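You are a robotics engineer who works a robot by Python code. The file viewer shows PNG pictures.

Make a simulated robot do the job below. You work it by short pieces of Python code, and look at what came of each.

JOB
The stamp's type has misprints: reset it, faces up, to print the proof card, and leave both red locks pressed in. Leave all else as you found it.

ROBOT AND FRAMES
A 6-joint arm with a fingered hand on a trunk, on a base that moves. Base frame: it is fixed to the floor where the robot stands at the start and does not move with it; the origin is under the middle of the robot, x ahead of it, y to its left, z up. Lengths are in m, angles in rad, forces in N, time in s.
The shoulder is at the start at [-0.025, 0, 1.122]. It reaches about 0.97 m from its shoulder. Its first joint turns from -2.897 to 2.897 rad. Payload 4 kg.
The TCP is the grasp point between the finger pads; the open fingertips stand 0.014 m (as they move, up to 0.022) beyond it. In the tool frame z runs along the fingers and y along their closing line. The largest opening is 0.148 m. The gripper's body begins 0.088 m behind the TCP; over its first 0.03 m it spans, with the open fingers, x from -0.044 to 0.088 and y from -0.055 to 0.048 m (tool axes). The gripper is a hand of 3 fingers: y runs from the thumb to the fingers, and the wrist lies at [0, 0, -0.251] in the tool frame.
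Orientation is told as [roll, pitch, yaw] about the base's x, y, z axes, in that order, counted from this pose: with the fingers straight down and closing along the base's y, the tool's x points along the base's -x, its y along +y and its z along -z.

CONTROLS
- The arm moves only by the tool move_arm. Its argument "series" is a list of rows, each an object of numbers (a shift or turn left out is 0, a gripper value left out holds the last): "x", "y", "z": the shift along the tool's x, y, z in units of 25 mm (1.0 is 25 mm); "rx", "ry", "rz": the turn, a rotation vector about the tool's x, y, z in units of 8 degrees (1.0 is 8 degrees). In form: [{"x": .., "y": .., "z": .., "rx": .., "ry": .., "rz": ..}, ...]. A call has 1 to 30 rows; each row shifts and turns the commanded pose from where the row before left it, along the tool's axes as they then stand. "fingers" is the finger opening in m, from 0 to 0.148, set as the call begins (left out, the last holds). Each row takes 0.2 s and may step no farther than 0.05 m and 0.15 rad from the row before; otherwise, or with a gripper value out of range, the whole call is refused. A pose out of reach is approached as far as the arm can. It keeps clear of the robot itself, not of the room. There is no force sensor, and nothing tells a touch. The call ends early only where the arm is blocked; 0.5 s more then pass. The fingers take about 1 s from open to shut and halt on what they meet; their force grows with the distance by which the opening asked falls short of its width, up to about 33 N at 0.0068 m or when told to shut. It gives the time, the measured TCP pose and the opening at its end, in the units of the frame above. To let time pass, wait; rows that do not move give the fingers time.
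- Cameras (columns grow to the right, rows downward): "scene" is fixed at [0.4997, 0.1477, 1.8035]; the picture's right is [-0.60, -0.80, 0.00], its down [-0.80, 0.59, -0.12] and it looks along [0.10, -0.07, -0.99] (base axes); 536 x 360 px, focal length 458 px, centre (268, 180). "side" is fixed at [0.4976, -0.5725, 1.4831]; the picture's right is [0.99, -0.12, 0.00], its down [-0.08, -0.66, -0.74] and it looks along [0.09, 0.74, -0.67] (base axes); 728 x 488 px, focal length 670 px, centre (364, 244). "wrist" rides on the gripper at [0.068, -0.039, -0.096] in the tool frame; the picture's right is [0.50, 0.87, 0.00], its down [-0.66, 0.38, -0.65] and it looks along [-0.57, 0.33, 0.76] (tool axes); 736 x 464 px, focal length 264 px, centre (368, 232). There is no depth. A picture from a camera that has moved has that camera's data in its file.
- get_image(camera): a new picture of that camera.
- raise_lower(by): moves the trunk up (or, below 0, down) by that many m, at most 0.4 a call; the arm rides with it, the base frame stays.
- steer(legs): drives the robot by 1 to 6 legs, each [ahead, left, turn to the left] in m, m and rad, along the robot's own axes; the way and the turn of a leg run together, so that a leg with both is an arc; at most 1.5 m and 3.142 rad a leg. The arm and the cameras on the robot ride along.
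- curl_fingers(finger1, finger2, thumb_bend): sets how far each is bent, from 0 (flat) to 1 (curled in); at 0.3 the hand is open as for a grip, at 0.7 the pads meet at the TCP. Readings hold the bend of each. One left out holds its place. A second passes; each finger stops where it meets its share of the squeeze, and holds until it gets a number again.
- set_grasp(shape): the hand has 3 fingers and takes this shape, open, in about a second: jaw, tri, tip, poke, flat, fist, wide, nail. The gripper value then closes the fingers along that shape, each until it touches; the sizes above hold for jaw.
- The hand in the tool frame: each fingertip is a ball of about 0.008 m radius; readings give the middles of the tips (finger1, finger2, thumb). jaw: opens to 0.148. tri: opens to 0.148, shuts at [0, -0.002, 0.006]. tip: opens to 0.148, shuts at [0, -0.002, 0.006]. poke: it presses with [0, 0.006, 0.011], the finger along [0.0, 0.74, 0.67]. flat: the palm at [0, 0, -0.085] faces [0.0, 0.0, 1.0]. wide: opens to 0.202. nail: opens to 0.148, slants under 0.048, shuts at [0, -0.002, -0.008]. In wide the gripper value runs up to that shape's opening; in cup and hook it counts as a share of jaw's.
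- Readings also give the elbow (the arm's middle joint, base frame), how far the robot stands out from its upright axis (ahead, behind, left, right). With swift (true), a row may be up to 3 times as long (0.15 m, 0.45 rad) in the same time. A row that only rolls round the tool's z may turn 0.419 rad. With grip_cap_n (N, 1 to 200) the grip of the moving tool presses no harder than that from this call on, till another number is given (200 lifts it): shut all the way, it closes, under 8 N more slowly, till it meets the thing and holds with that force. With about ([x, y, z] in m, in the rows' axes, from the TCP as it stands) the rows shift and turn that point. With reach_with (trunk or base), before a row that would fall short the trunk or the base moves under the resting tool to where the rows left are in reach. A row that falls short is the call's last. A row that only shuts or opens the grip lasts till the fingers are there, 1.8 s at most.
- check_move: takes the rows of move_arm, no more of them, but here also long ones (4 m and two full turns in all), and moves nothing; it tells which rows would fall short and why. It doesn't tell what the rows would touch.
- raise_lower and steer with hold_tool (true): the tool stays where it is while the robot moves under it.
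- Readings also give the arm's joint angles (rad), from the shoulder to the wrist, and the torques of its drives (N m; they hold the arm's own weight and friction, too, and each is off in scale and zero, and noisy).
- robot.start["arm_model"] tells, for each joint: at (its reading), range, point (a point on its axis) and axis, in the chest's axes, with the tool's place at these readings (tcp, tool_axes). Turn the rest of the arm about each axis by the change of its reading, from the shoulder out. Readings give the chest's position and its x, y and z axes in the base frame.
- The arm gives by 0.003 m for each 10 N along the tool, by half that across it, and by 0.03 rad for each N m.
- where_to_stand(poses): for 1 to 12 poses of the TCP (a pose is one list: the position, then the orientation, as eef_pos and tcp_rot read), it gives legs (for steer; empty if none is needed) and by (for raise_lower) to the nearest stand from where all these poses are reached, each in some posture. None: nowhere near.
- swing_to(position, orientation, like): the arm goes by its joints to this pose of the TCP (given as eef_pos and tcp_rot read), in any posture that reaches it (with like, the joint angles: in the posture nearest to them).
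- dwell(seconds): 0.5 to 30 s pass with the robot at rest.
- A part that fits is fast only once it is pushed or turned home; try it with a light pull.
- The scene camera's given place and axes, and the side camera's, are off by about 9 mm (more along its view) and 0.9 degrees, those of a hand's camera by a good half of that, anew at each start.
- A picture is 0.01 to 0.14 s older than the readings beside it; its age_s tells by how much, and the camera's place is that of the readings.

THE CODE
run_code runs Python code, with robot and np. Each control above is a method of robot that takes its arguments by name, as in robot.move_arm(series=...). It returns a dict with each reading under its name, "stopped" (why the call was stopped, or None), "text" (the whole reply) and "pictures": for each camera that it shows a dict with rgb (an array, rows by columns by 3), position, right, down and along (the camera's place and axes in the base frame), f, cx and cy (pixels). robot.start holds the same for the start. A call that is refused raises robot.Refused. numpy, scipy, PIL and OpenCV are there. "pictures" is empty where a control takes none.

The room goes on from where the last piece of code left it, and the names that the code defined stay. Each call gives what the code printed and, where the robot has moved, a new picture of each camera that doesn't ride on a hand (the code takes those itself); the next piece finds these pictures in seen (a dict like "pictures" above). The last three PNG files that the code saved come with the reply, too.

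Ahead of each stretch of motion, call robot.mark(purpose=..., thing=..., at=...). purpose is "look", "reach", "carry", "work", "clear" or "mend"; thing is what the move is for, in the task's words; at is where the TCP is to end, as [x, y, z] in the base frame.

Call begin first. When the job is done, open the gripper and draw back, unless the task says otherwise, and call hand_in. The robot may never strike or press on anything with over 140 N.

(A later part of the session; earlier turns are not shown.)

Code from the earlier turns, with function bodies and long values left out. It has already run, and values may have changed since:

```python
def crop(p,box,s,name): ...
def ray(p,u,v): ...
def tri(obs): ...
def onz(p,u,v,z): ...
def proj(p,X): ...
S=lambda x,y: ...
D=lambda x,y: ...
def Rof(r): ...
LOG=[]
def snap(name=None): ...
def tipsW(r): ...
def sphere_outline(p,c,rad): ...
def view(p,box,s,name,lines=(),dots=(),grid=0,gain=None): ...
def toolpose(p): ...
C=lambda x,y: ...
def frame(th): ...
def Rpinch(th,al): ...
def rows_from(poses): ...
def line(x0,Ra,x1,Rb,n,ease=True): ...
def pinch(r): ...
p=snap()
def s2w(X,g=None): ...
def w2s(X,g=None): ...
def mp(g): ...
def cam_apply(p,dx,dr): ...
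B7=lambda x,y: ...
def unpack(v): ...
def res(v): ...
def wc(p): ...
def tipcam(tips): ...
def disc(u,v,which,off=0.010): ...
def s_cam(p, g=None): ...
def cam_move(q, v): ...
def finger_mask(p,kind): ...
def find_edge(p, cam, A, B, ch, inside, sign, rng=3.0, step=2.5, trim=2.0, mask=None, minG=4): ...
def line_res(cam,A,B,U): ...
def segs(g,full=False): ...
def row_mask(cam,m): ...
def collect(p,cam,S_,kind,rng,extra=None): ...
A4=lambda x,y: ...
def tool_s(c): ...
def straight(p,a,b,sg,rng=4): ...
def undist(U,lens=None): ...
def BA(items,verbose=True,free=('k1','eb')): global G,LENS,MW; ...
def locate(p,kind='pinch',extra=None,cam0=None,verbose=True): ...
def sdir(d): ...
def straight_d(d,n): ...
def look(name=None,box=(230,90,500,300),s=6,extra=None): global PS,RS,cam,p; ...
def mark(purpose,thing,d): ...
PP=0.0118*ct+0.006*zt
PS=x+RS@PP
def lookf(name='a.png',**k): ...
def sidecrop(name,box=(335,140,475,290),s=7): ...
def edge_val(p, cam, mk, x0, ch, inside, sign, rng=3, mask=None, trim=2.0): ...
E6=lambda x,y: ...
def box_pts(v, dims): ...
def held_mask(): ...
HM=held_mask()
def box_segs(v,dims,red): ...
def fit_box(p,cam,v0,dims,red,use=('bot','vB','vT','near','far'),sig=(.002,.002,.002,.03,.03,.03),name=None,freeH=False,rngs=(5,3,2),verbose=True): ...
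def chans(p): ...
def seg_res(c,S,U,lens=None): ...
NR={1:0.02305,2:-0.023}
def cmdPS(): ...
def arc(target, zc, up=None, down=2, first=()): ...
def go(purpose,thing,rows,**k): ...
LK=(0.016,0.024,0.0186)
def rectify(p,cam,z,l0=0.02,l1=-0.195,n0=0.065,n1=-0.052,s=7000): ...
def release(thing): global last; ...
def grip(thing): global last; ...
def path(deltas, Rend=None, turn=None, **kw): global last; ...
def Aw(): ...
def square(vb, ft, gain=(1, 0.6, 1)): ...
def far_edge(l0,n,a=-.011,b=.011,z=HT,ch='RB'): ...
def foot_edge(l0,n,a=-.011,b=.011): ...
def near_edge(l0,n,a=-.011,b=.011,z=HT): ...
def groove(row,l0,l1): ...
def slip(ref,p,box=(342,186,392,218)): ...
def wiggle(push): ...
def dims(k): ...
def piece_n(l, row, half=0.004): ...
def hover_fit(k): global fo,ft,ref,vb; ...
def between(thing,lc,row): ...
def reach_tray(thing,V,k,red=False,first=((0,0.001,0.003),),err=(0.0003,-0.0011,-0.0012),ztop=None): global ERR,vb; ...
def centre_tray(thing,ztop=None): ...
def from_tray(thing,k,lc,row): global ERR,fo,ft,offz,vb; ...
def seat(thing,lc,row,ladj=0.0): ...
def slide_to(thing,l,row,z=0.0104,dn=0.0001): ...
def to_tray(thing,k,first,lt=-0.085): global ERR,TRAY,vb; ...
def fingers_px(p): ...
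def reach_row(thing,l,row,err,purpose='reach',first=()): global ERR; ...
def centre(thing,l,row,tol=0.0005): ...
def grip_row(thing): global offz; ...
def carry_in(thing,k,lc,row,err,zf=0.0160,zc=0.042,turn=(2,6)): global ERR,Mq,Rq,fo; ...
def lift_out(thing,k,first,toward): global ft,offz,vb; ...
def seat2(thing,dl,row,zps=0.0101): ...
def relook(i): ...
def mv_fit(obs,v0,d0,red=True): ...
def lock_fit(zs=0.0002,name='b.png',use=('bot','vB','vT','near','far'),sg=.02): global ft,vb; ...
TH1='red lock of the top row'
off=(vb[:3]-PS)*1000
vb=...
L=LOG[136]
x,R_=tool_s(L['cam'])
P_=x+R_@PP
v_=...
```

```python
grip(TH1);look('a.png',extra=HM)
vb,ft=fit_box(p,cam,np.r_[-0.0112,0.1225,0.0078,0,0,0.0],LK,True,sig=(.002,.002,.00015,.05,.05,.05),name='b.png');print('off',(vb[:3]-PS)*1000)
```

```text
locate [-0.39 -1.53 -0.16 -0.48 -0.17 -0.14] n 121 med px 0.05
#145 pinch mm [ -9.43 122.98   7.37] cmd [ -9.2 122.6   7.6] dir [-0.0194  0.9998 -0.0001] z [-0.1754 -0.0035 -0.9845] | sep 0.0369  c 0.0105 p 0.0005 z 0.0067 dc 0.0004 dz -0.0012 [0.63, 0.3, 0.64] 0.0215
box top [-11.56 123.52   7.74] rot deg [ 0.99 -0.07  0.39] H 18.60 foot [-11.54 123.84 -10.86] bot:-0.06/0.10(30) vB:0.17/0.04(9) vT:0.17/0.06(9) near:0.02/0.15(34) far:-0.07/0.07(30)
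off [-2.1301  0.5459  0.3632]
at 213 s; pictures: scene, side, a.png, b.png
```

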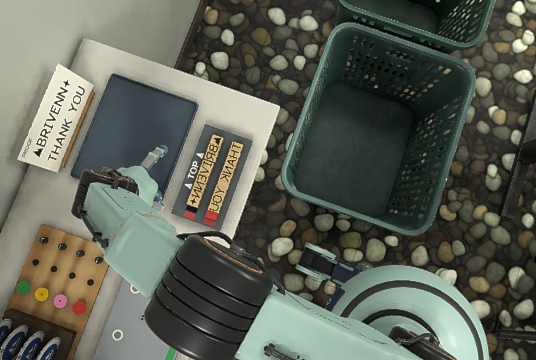

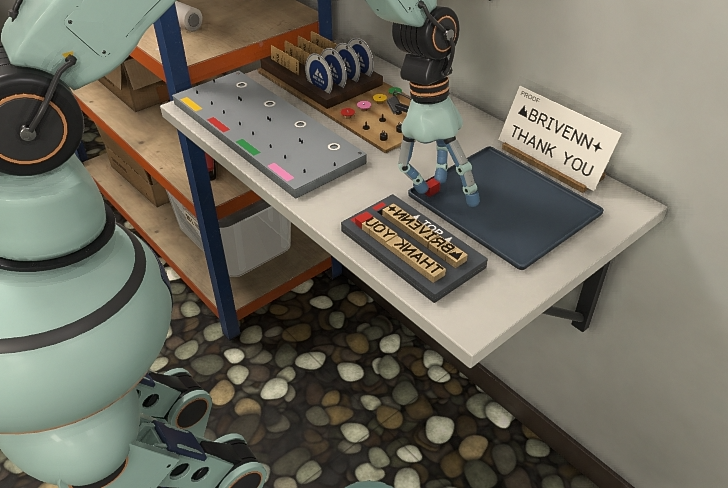

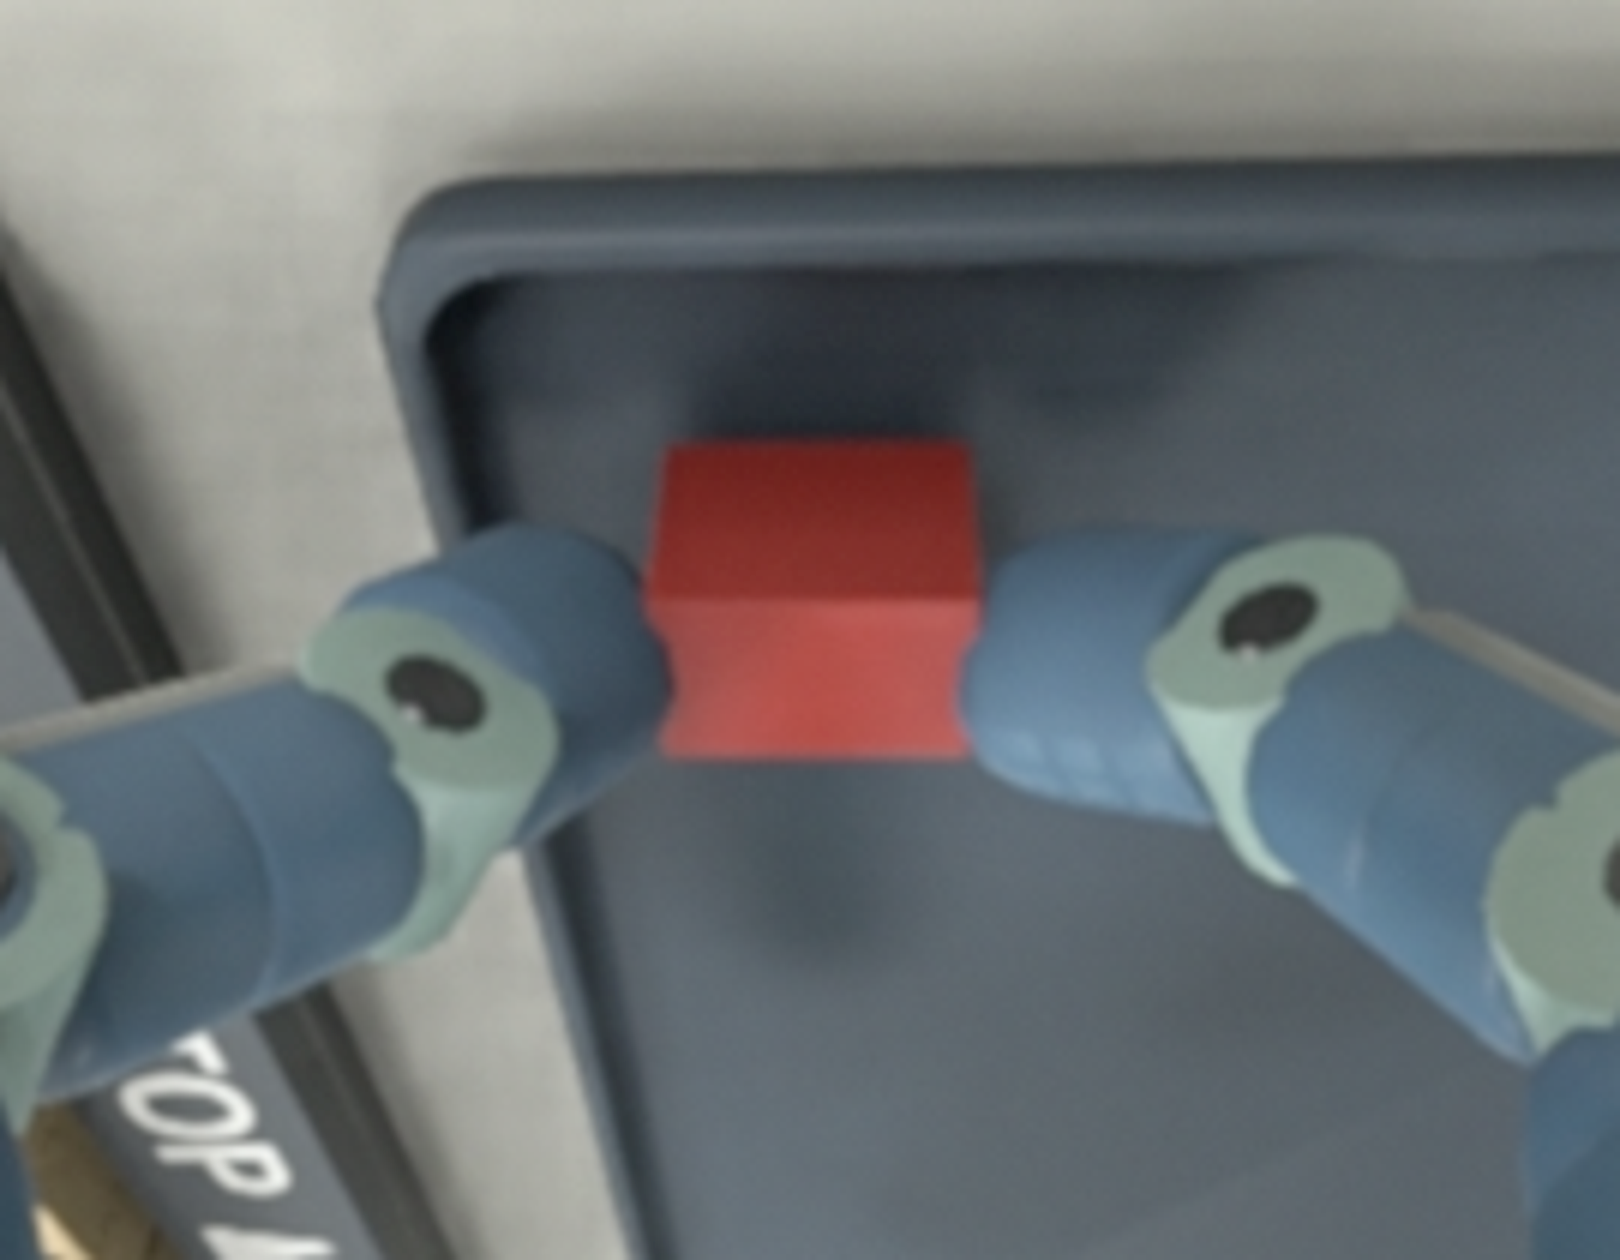

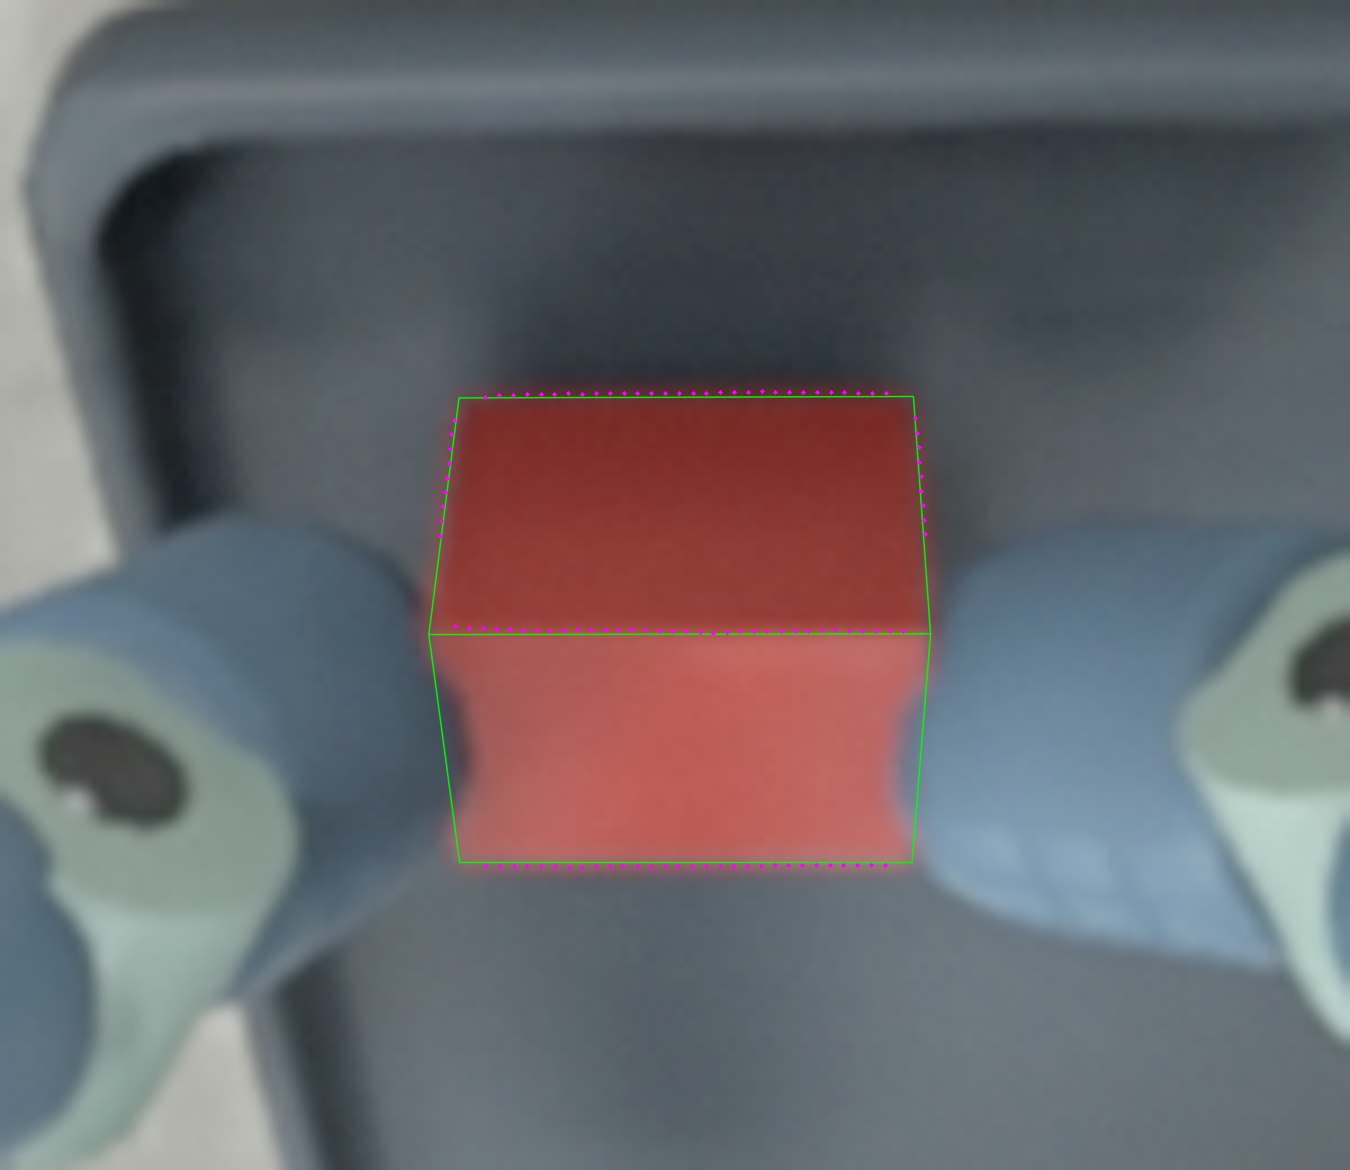

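```python
cor=np.array([0.0003,0,0.00044]);vb[:3]+=cor;ft=ft+cor
Rq,fo,Mq=square(vb,ft,gain=(0.75,0.6,1));print(fo*1000)
ERR=np.array([0.0007,0.0002,-0.0011])
go('carry',TH1,arc(np.array([-0.002,NR[1],0.0068])-fo,0.041,down=3),Rend=Rq,turn=(2,7))
look('a.png',extra=HM);lock_fit(0.00005)
```

```text
[ -1.8165   0.6491 -17.8025]
locate [-0.42 -0.57  0.04 -1.33 -0.6  -1.65] n 175 med px 0.07
#146 pinch mm [-0.92 22.49 25.25] cmd [-0.88 22.2  25.7 ] dir [-0.0183  0.9997 -0.0139] z [-0.1736 -0.0169 -0.9847] | sep 0.0369  c 0.0105 p 0.0005 z 0.0067 dc 0.0004 dz -0.0012 [0.63, 0.3, 0.64] 0.0213
box top [-2.77 22.9  25.97] rot deg [ 1.23 -0.21 -0.04] H 18.60 foot [-2.71 23.3   7.37] bot:0.07/0.09(30) vB:0.13/0.07(9) vT:0.12/0.05(9) near:0.09/0.23(22) far:0.63/0.31(30)
act-cmd [-0.0405  0.2921 -0.4547] foot pred [-2.7405 23.1421  7.4453] off [-1.8503  0.4046  0.7189]
at 215 s; pictures: scene, side, a.png, b.png
```

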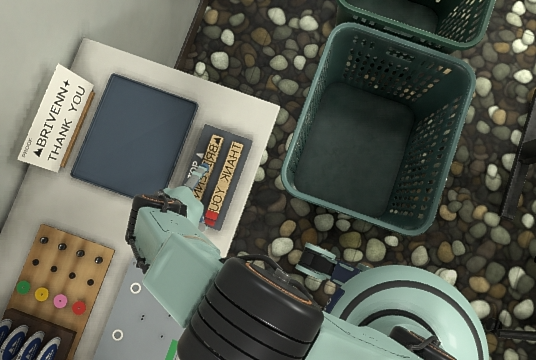

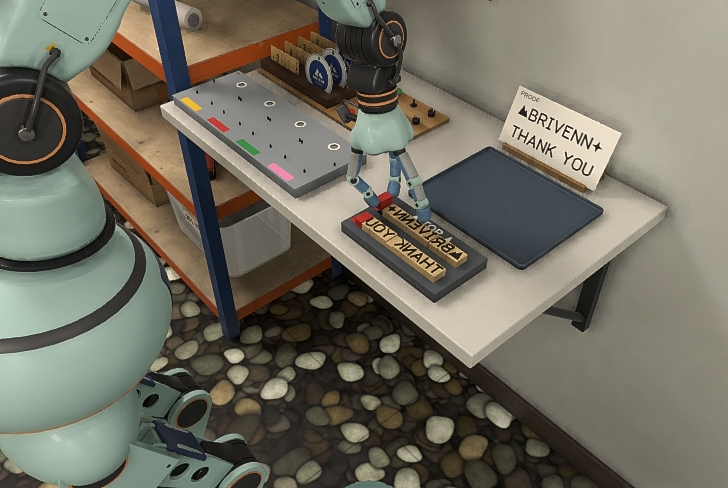

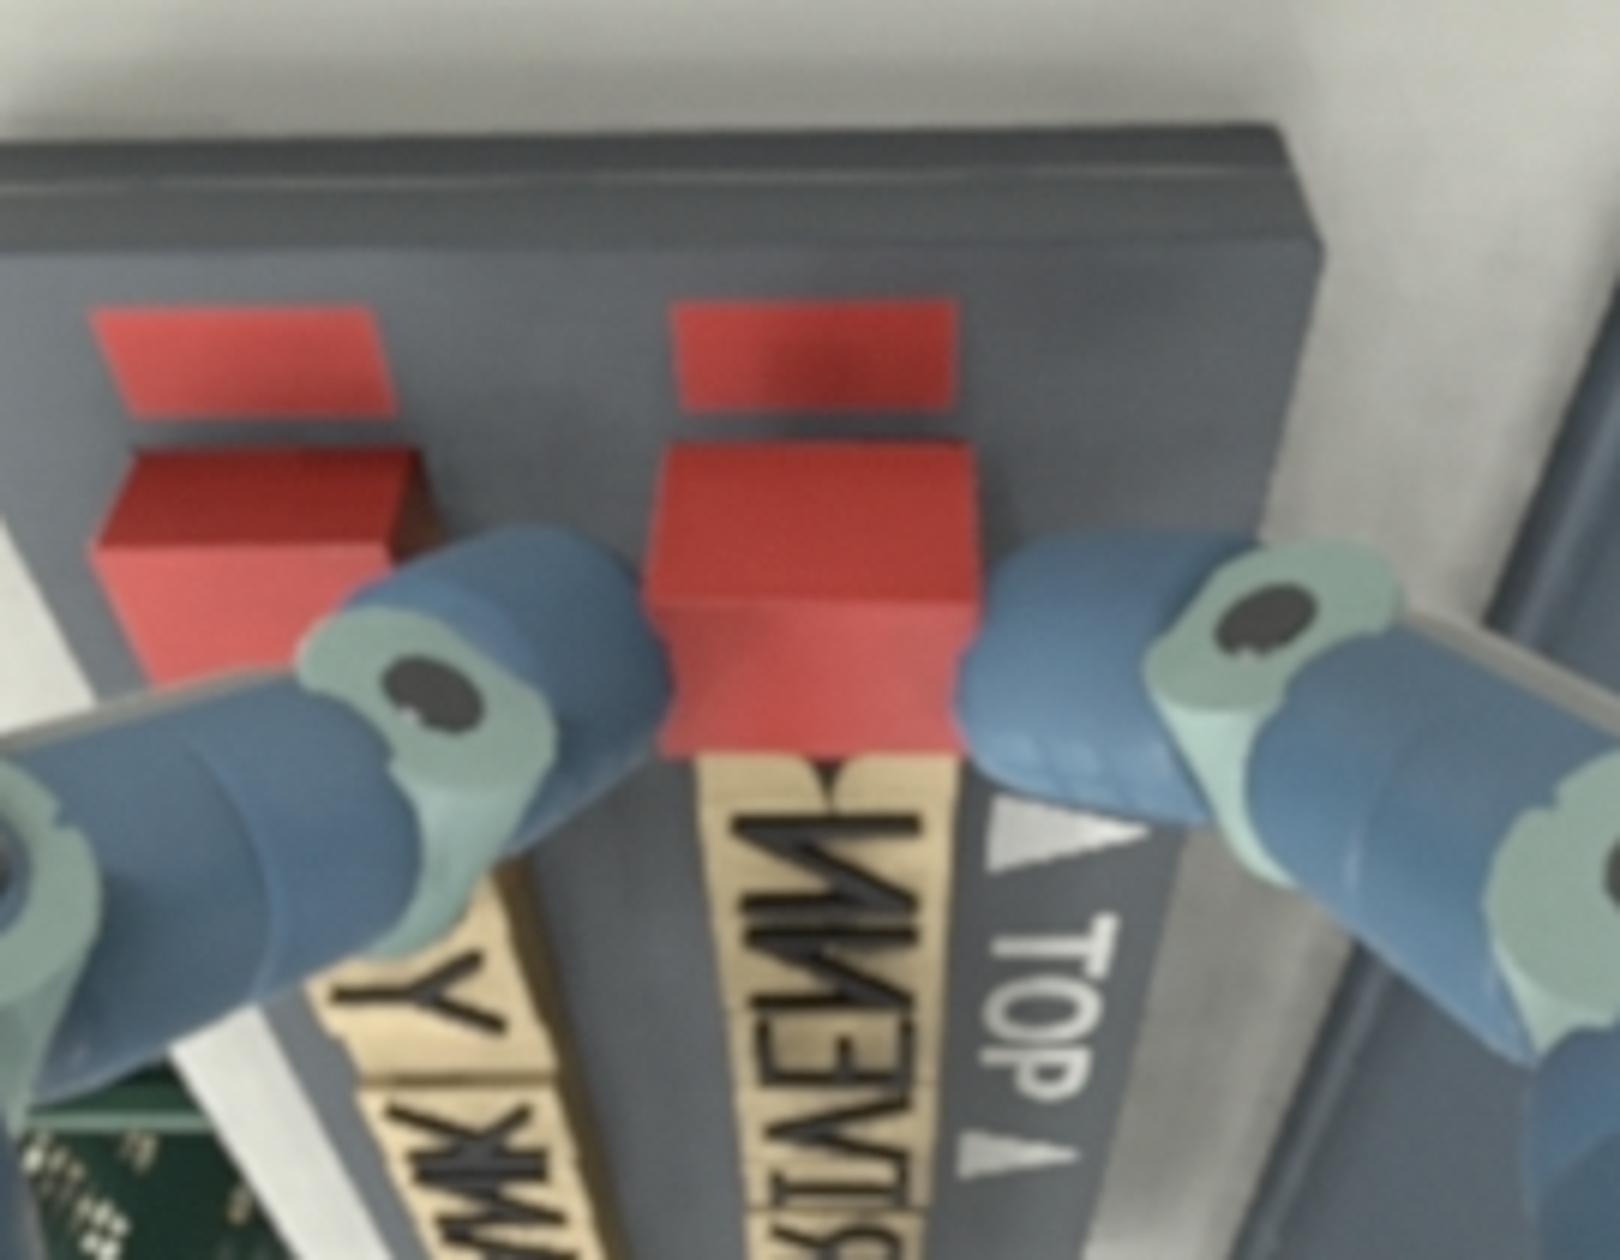

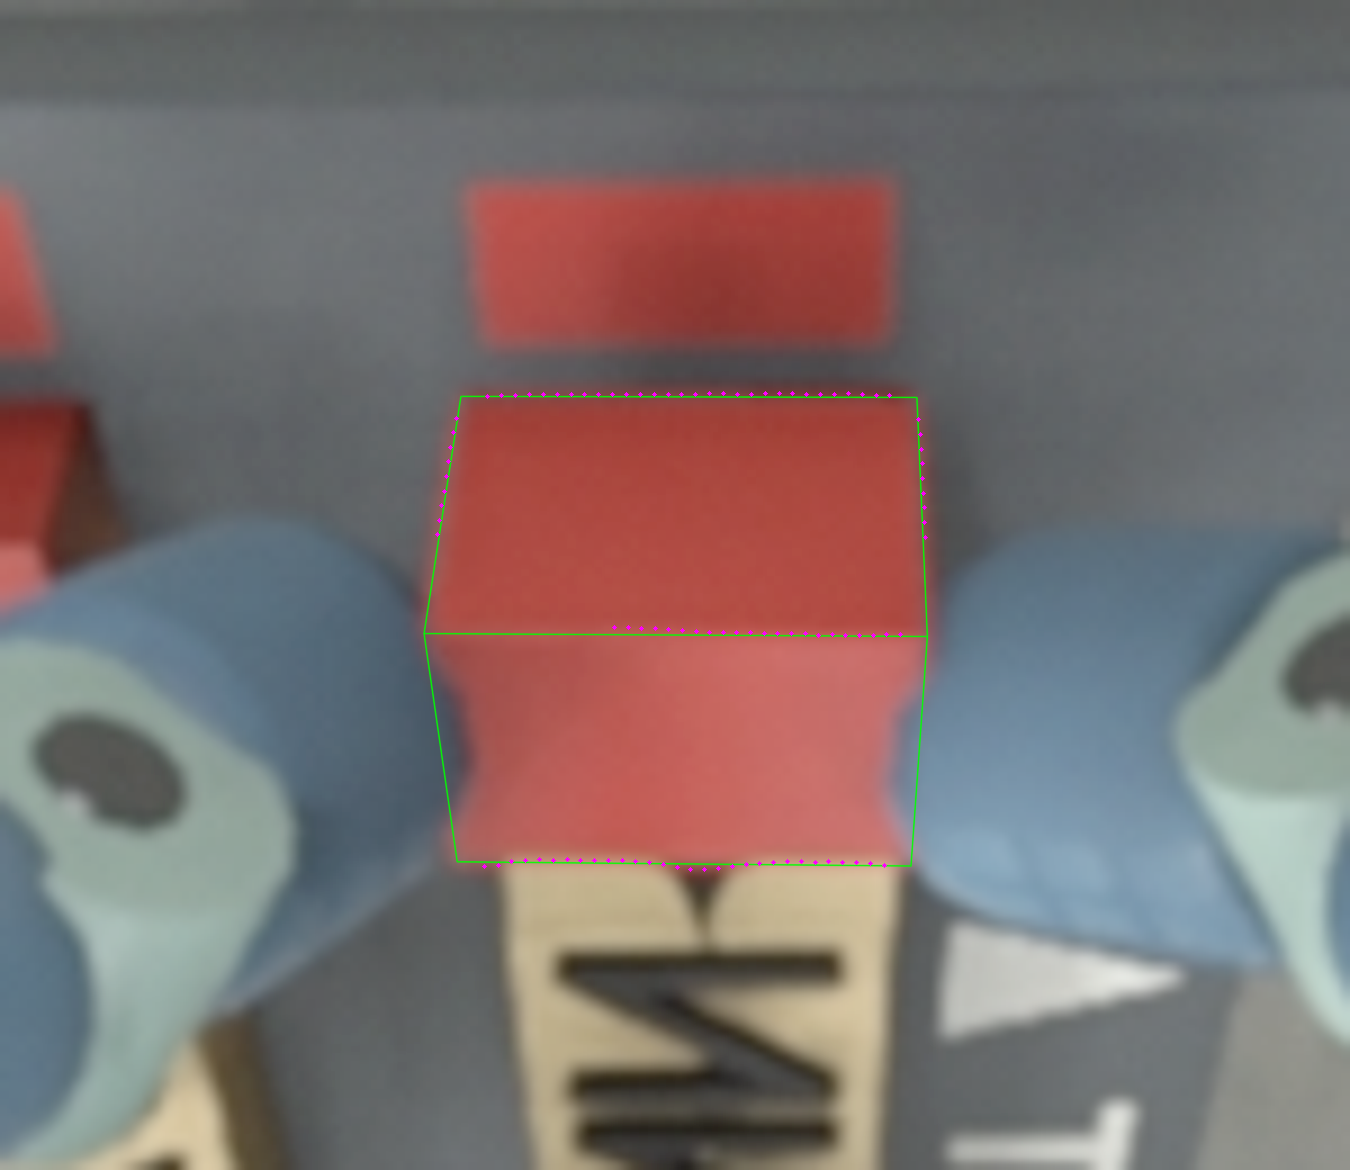

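```python
Rq,fo,Mq=square(vb,ft,gain=(0.6,0.5,1));print(fo*1000)
ERR=np.array([0.0006,0.0002,-0.0006])
tgt=np.array([-0.0084,NR[1],0.0044])-fo-ERR;d=tgt-cmdPS();print(d*1000)
go('work',TH1,[d*np.array([0.15,0.5,0.6]),d*np.array([0.45,1,1]),d*np.array([0.75,1,1]),d],Rend=Rq,turn=(0,2))
look('a.png',extra=HM);lock_fit(0.00005)
sidecrop('s.png',box=(335,170,495,300),s=8)
```

```text
[ -1.8149   0.5727 -17.8822]
[-6.3016  0.0764 -2.8203]
locate [-0.89 -0.3  -0.15 -0.94 -0.22  0.67] n 205 med px 0.06
#147 pinch mm [-7.13 22.37 22.96] cmd [-7.19 22.28 22.88] dir [-0.019   0.9996 -0.0222] z [-0.1757 -0.0252 -0.9841] | sep 0.0369  c 0.0105 p 0.0005 z 0.0067 dc 0.0004 dz -0.0012 [0.63, 0.3, 0.64] 0.0213
box top [-9.02 22.7  23.6 ] rot deg [ 1.03 -2.46  0.33] H 18.60 foot [-8.22 23.04  5.02] bot:0.06/0.07(30) vB:0.20/0.06(10) vT:0.20/0.09(10) near:0.07/0.25(22) far:0.50/0.31(30)
act-cmd [0.0523 0.093  0.079 ] foot pred [-8.9477 22.943   5.079 ] off [-1.8861  0.3335  0.6408]
at 216 s; pictures: scene, side, a.png, b.png, s.png
```

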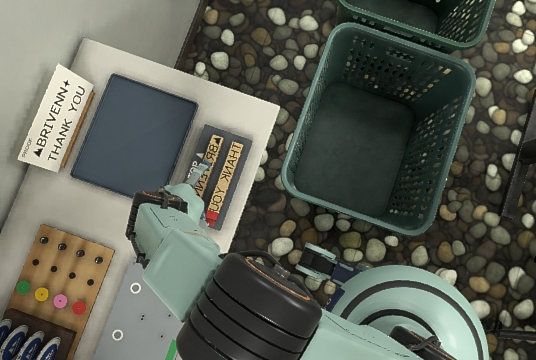

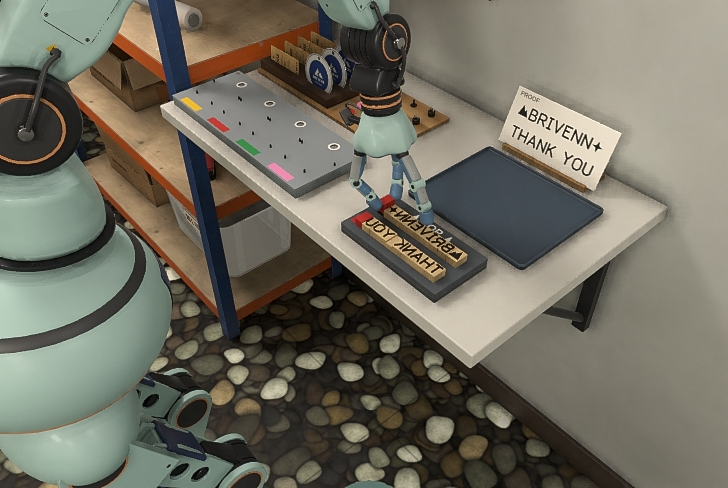

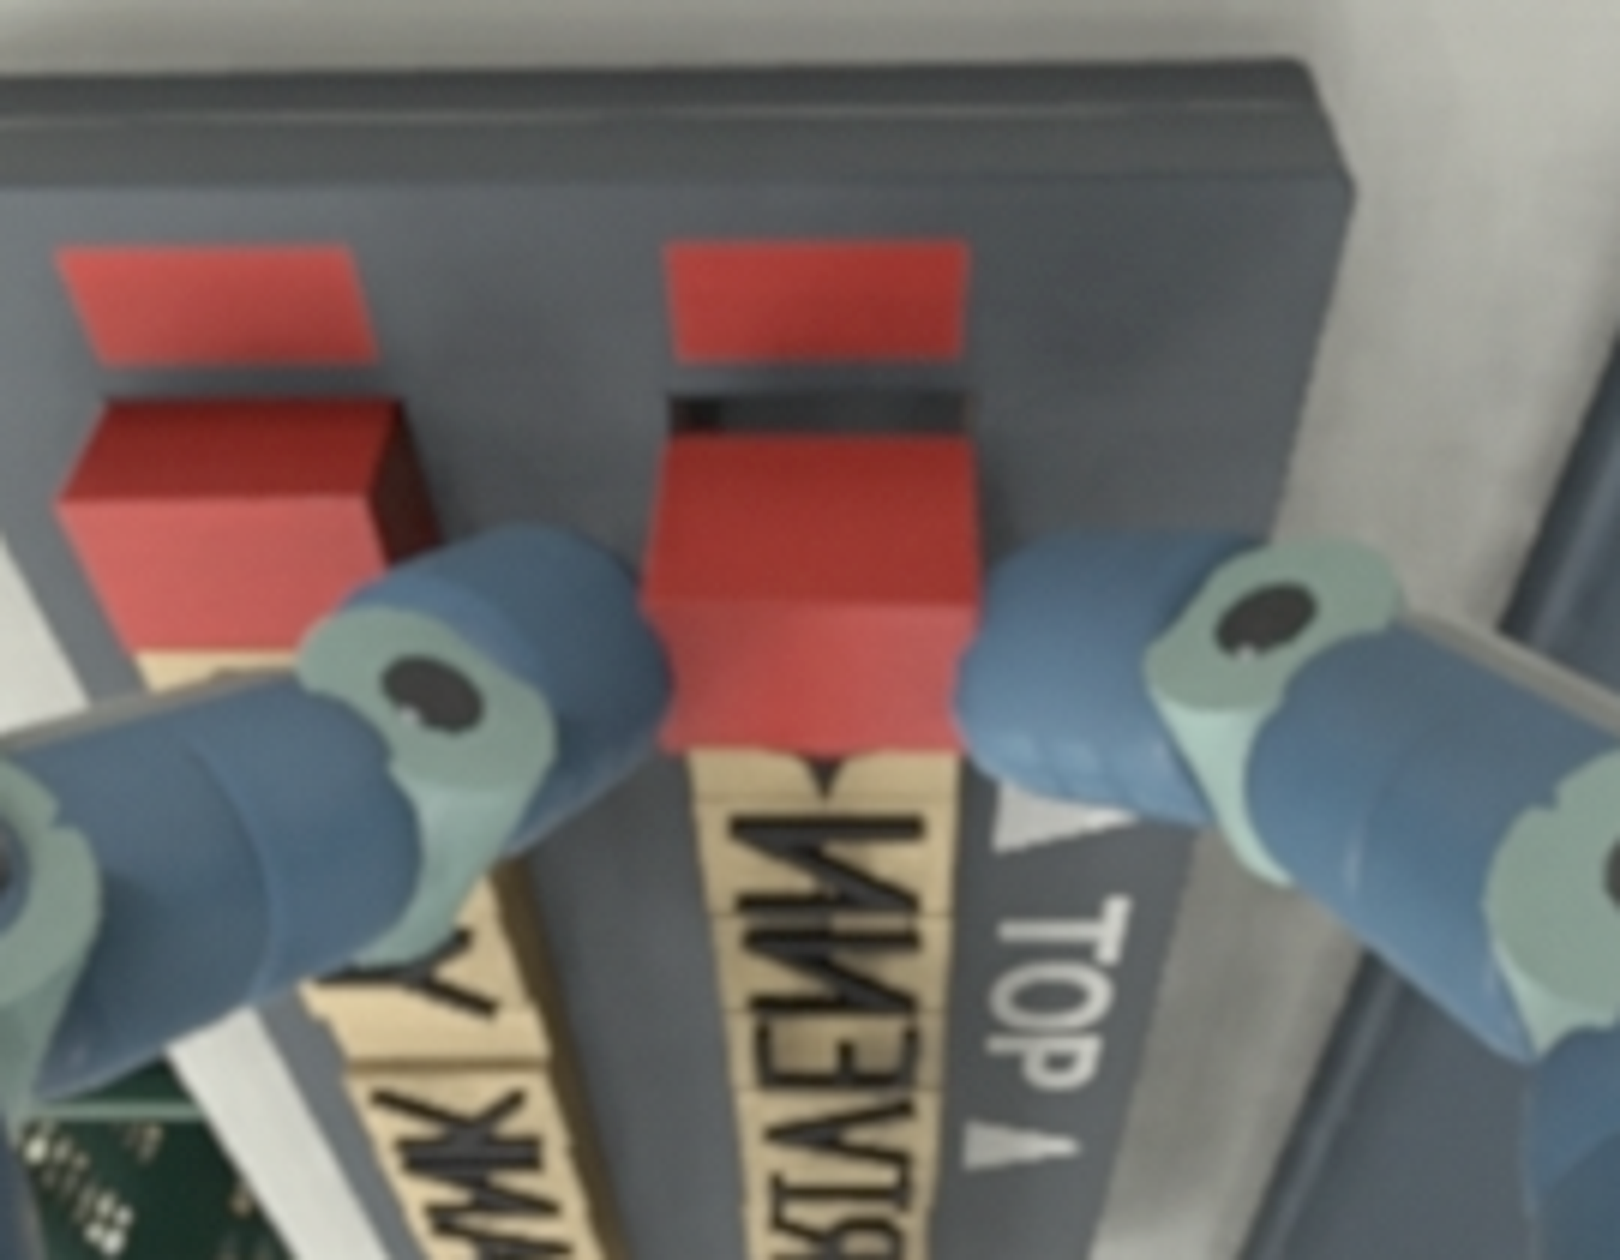

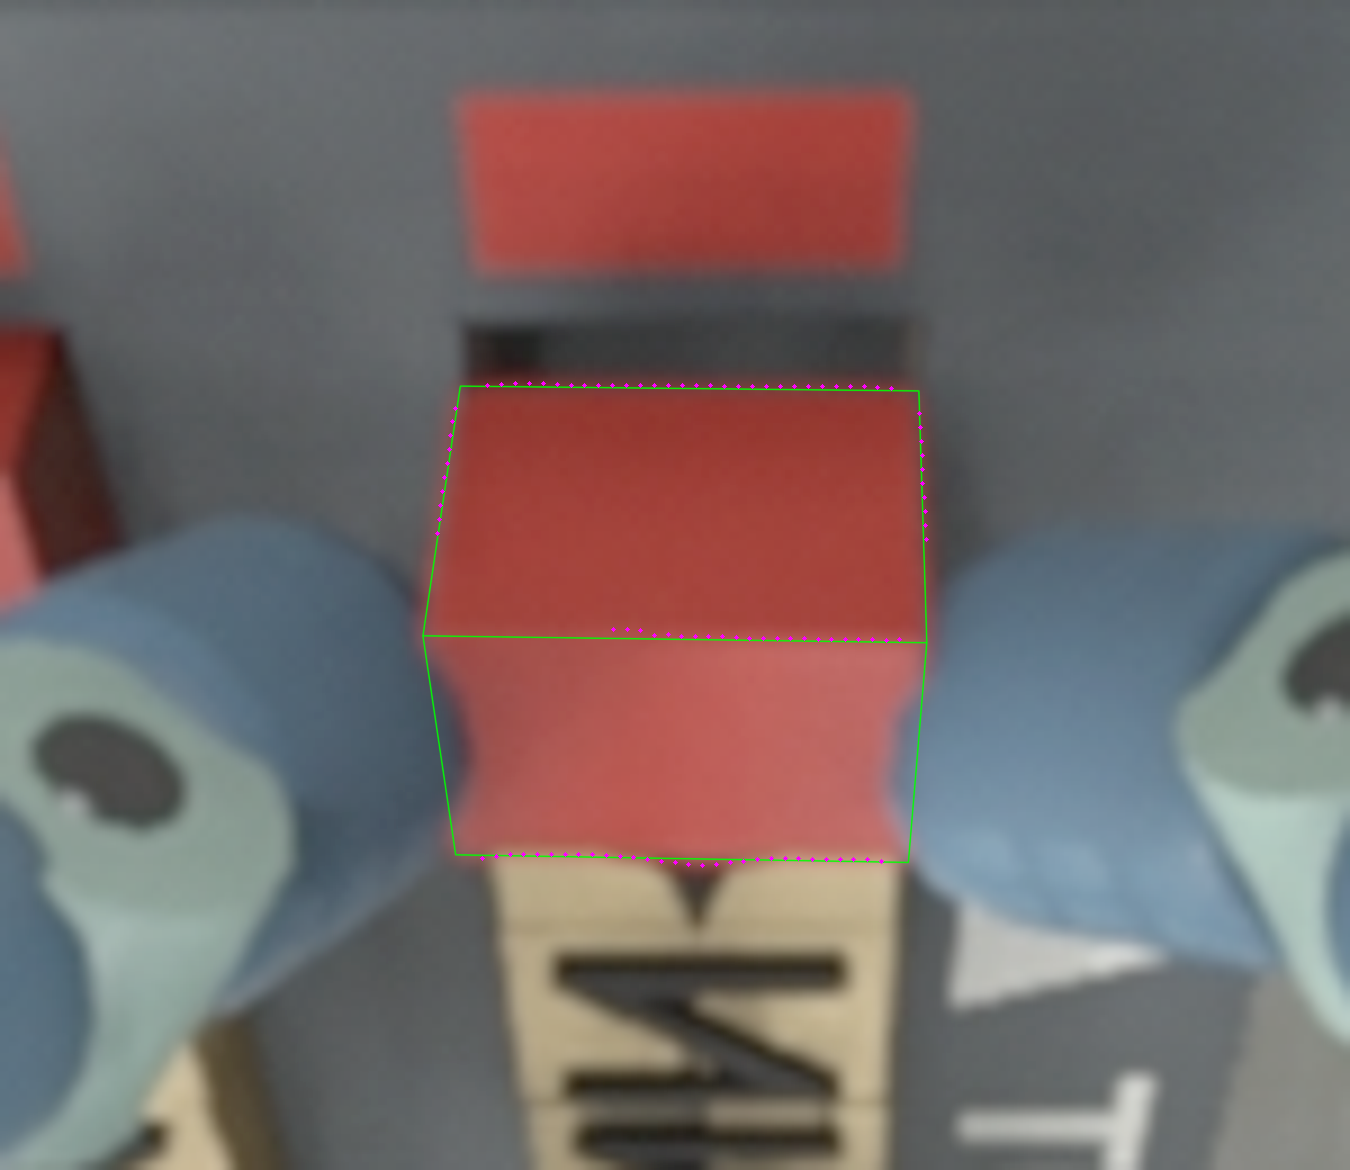

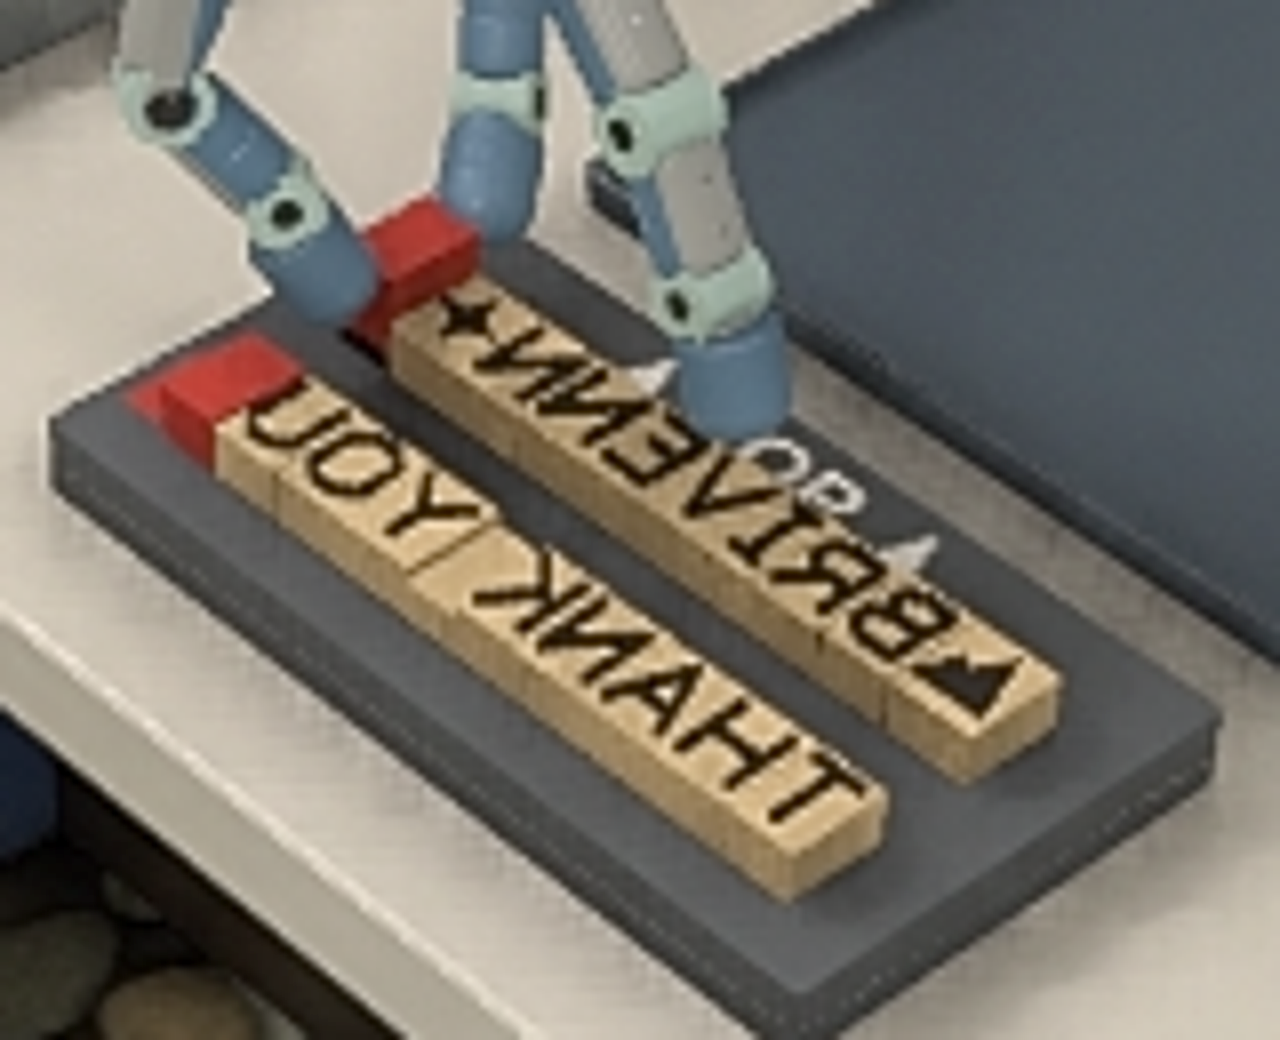

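```python
prev=None
for i,L in enumerate(LOG):
    if 'cam' in L and 'cmd' in L:
        x,R_=tool_s(L['cam']);a=(x+R_@PP)*1000;c=w2s(L['cmd'][0]+L['cmd'][1]@PP)*1000
        if prev is not None and prev[1][2]-c[2]>5 and np.linalg.norm((prev[1]-c)[:2])<3 and c[2]<16:
            print(i,'from',np.round(prev[0],1),'err',np.round(prev[0]-prev[1],2),'to',np.round(a,1),'err',np.round(a-c,2))
        prev=(a,c)
```

```text
6 from [-6.3 21.8 22.9] err [ 1.67 -0.94 -0.62] to [-8.2 23.1  9.8] err [ 1.27 -0.81 -0.73]
28 from [-22.4  22.8  23.9] err [ 0.53 -0.97  0.6 ] to [-25.4  23.4  10.1] err [ 0.56 -0.38  0.2 ]
35 from [-125.5  -22.9   22.5] err [ 0.64 -0.27  0.16] to [-126.3  -22.5   10.6] err [0.44 0.14 0.04]
49 from [-143.9  -23.    22.1] err [ 0.21 -0.15 -0.35] to [-144.3  -24.4   11.2] err [ 0.21 -0.56 -0.15]
55 from [-56.3 -23.9  21.9] err [ 0.48  0.04 -0.52] to [-55.3 -24.1  11.7] err [ 1.44 -0.23  0.26]
71 from [-38.1 -24.   22.1] err [-0.11  0.61 -0.13] to [-37.8 -24.8  11.2] err [-0.13 -0.16  0.14]
77 from [-92.   23.1  21.6] err [ 0.1  -0.43 -0.44] to [-92.8  23.4  10.4] err [ 0.02  0.03 -0.14]
99 from [-141.2   22.8   22.3] err [-0.24 -0.5  -0.84] to [-142.1   22.5    9.8] err [ 0.46 -0.86 -1.06]
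116 from [-87.7 -23.8  19.6] err [ 0.2  -0.48 -0.94] to [-89.4 -23.4  10.2] err [ 0.32 -0.1  -0.86]
125 from [-122.9   23.4   21. ] err [ 0.46 -0.69 -0.76] to [-125.    23.2   10.4] err [ 0.17 -1.13 -0.66]
139 from [ -7.4 -22.7  21.8] err [ 0.73  0.34 -0.54] to [ -7.5 -23.4  10.2] err [ 0.12 -0.48 -0.58]
at 216 s; pictures: none, as the robot has not moved
```

```python
go('work',TH1,[np.array([0,0.0001,-0.0025]),np.array([0.0001,0.0002,-0.0052]),np.array([0.0003,0.0003,-0.0085]),np.array([0.0004,0.00035,-0.0112]),np.array([0.0004,0.00035,-0.0122])])
look('a.png',extra=HM);print('act-cmd',(PS-cmdPS())*1000)
v1,f1=fit_box(p,cam,np.r_[PS+[-0.0019,0.0004,0.0008],0,0,0],LK,True,use=('near','far','vB','vT'),sig=(.002,.002,.001,.02,.02,.02),name='b.png')
sidecrop('s.png',box=(335,170,495,300),s=8)
```

```text
locate [-0.55 -0.26 -0.07  0.18  0.15 -2.49] n 181 med px 0.07
#148 pinch mm [-6.58 22.99 10.99] cmd [-6.79 22.63 10.68] dir [-0.0194  0.9996 -0.0204] z [-0.1752 -0.0235 -0.9843] | sep 0.0353  c 0.0097 p -0.0003 z 0.0069 dc -0.0012 dz -0.0009 [0.63, 0.3, 0.64] 0.0206
act-cmd [0.2028 0.3671 0.3108]
box top [-8.97 23.18 11.4 ] rot deg [-1.03 -1.38  2.63] H 18.60 foot [-8.52 22.86 -7.19] near:-0.02/0.13(34) far:-0.01/0.09(30) vB:-0.01/0.20(8) vT:-0.09/0.52(8)
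at 218 s; pictures: scene, side, a.png, b.png, s.png
```

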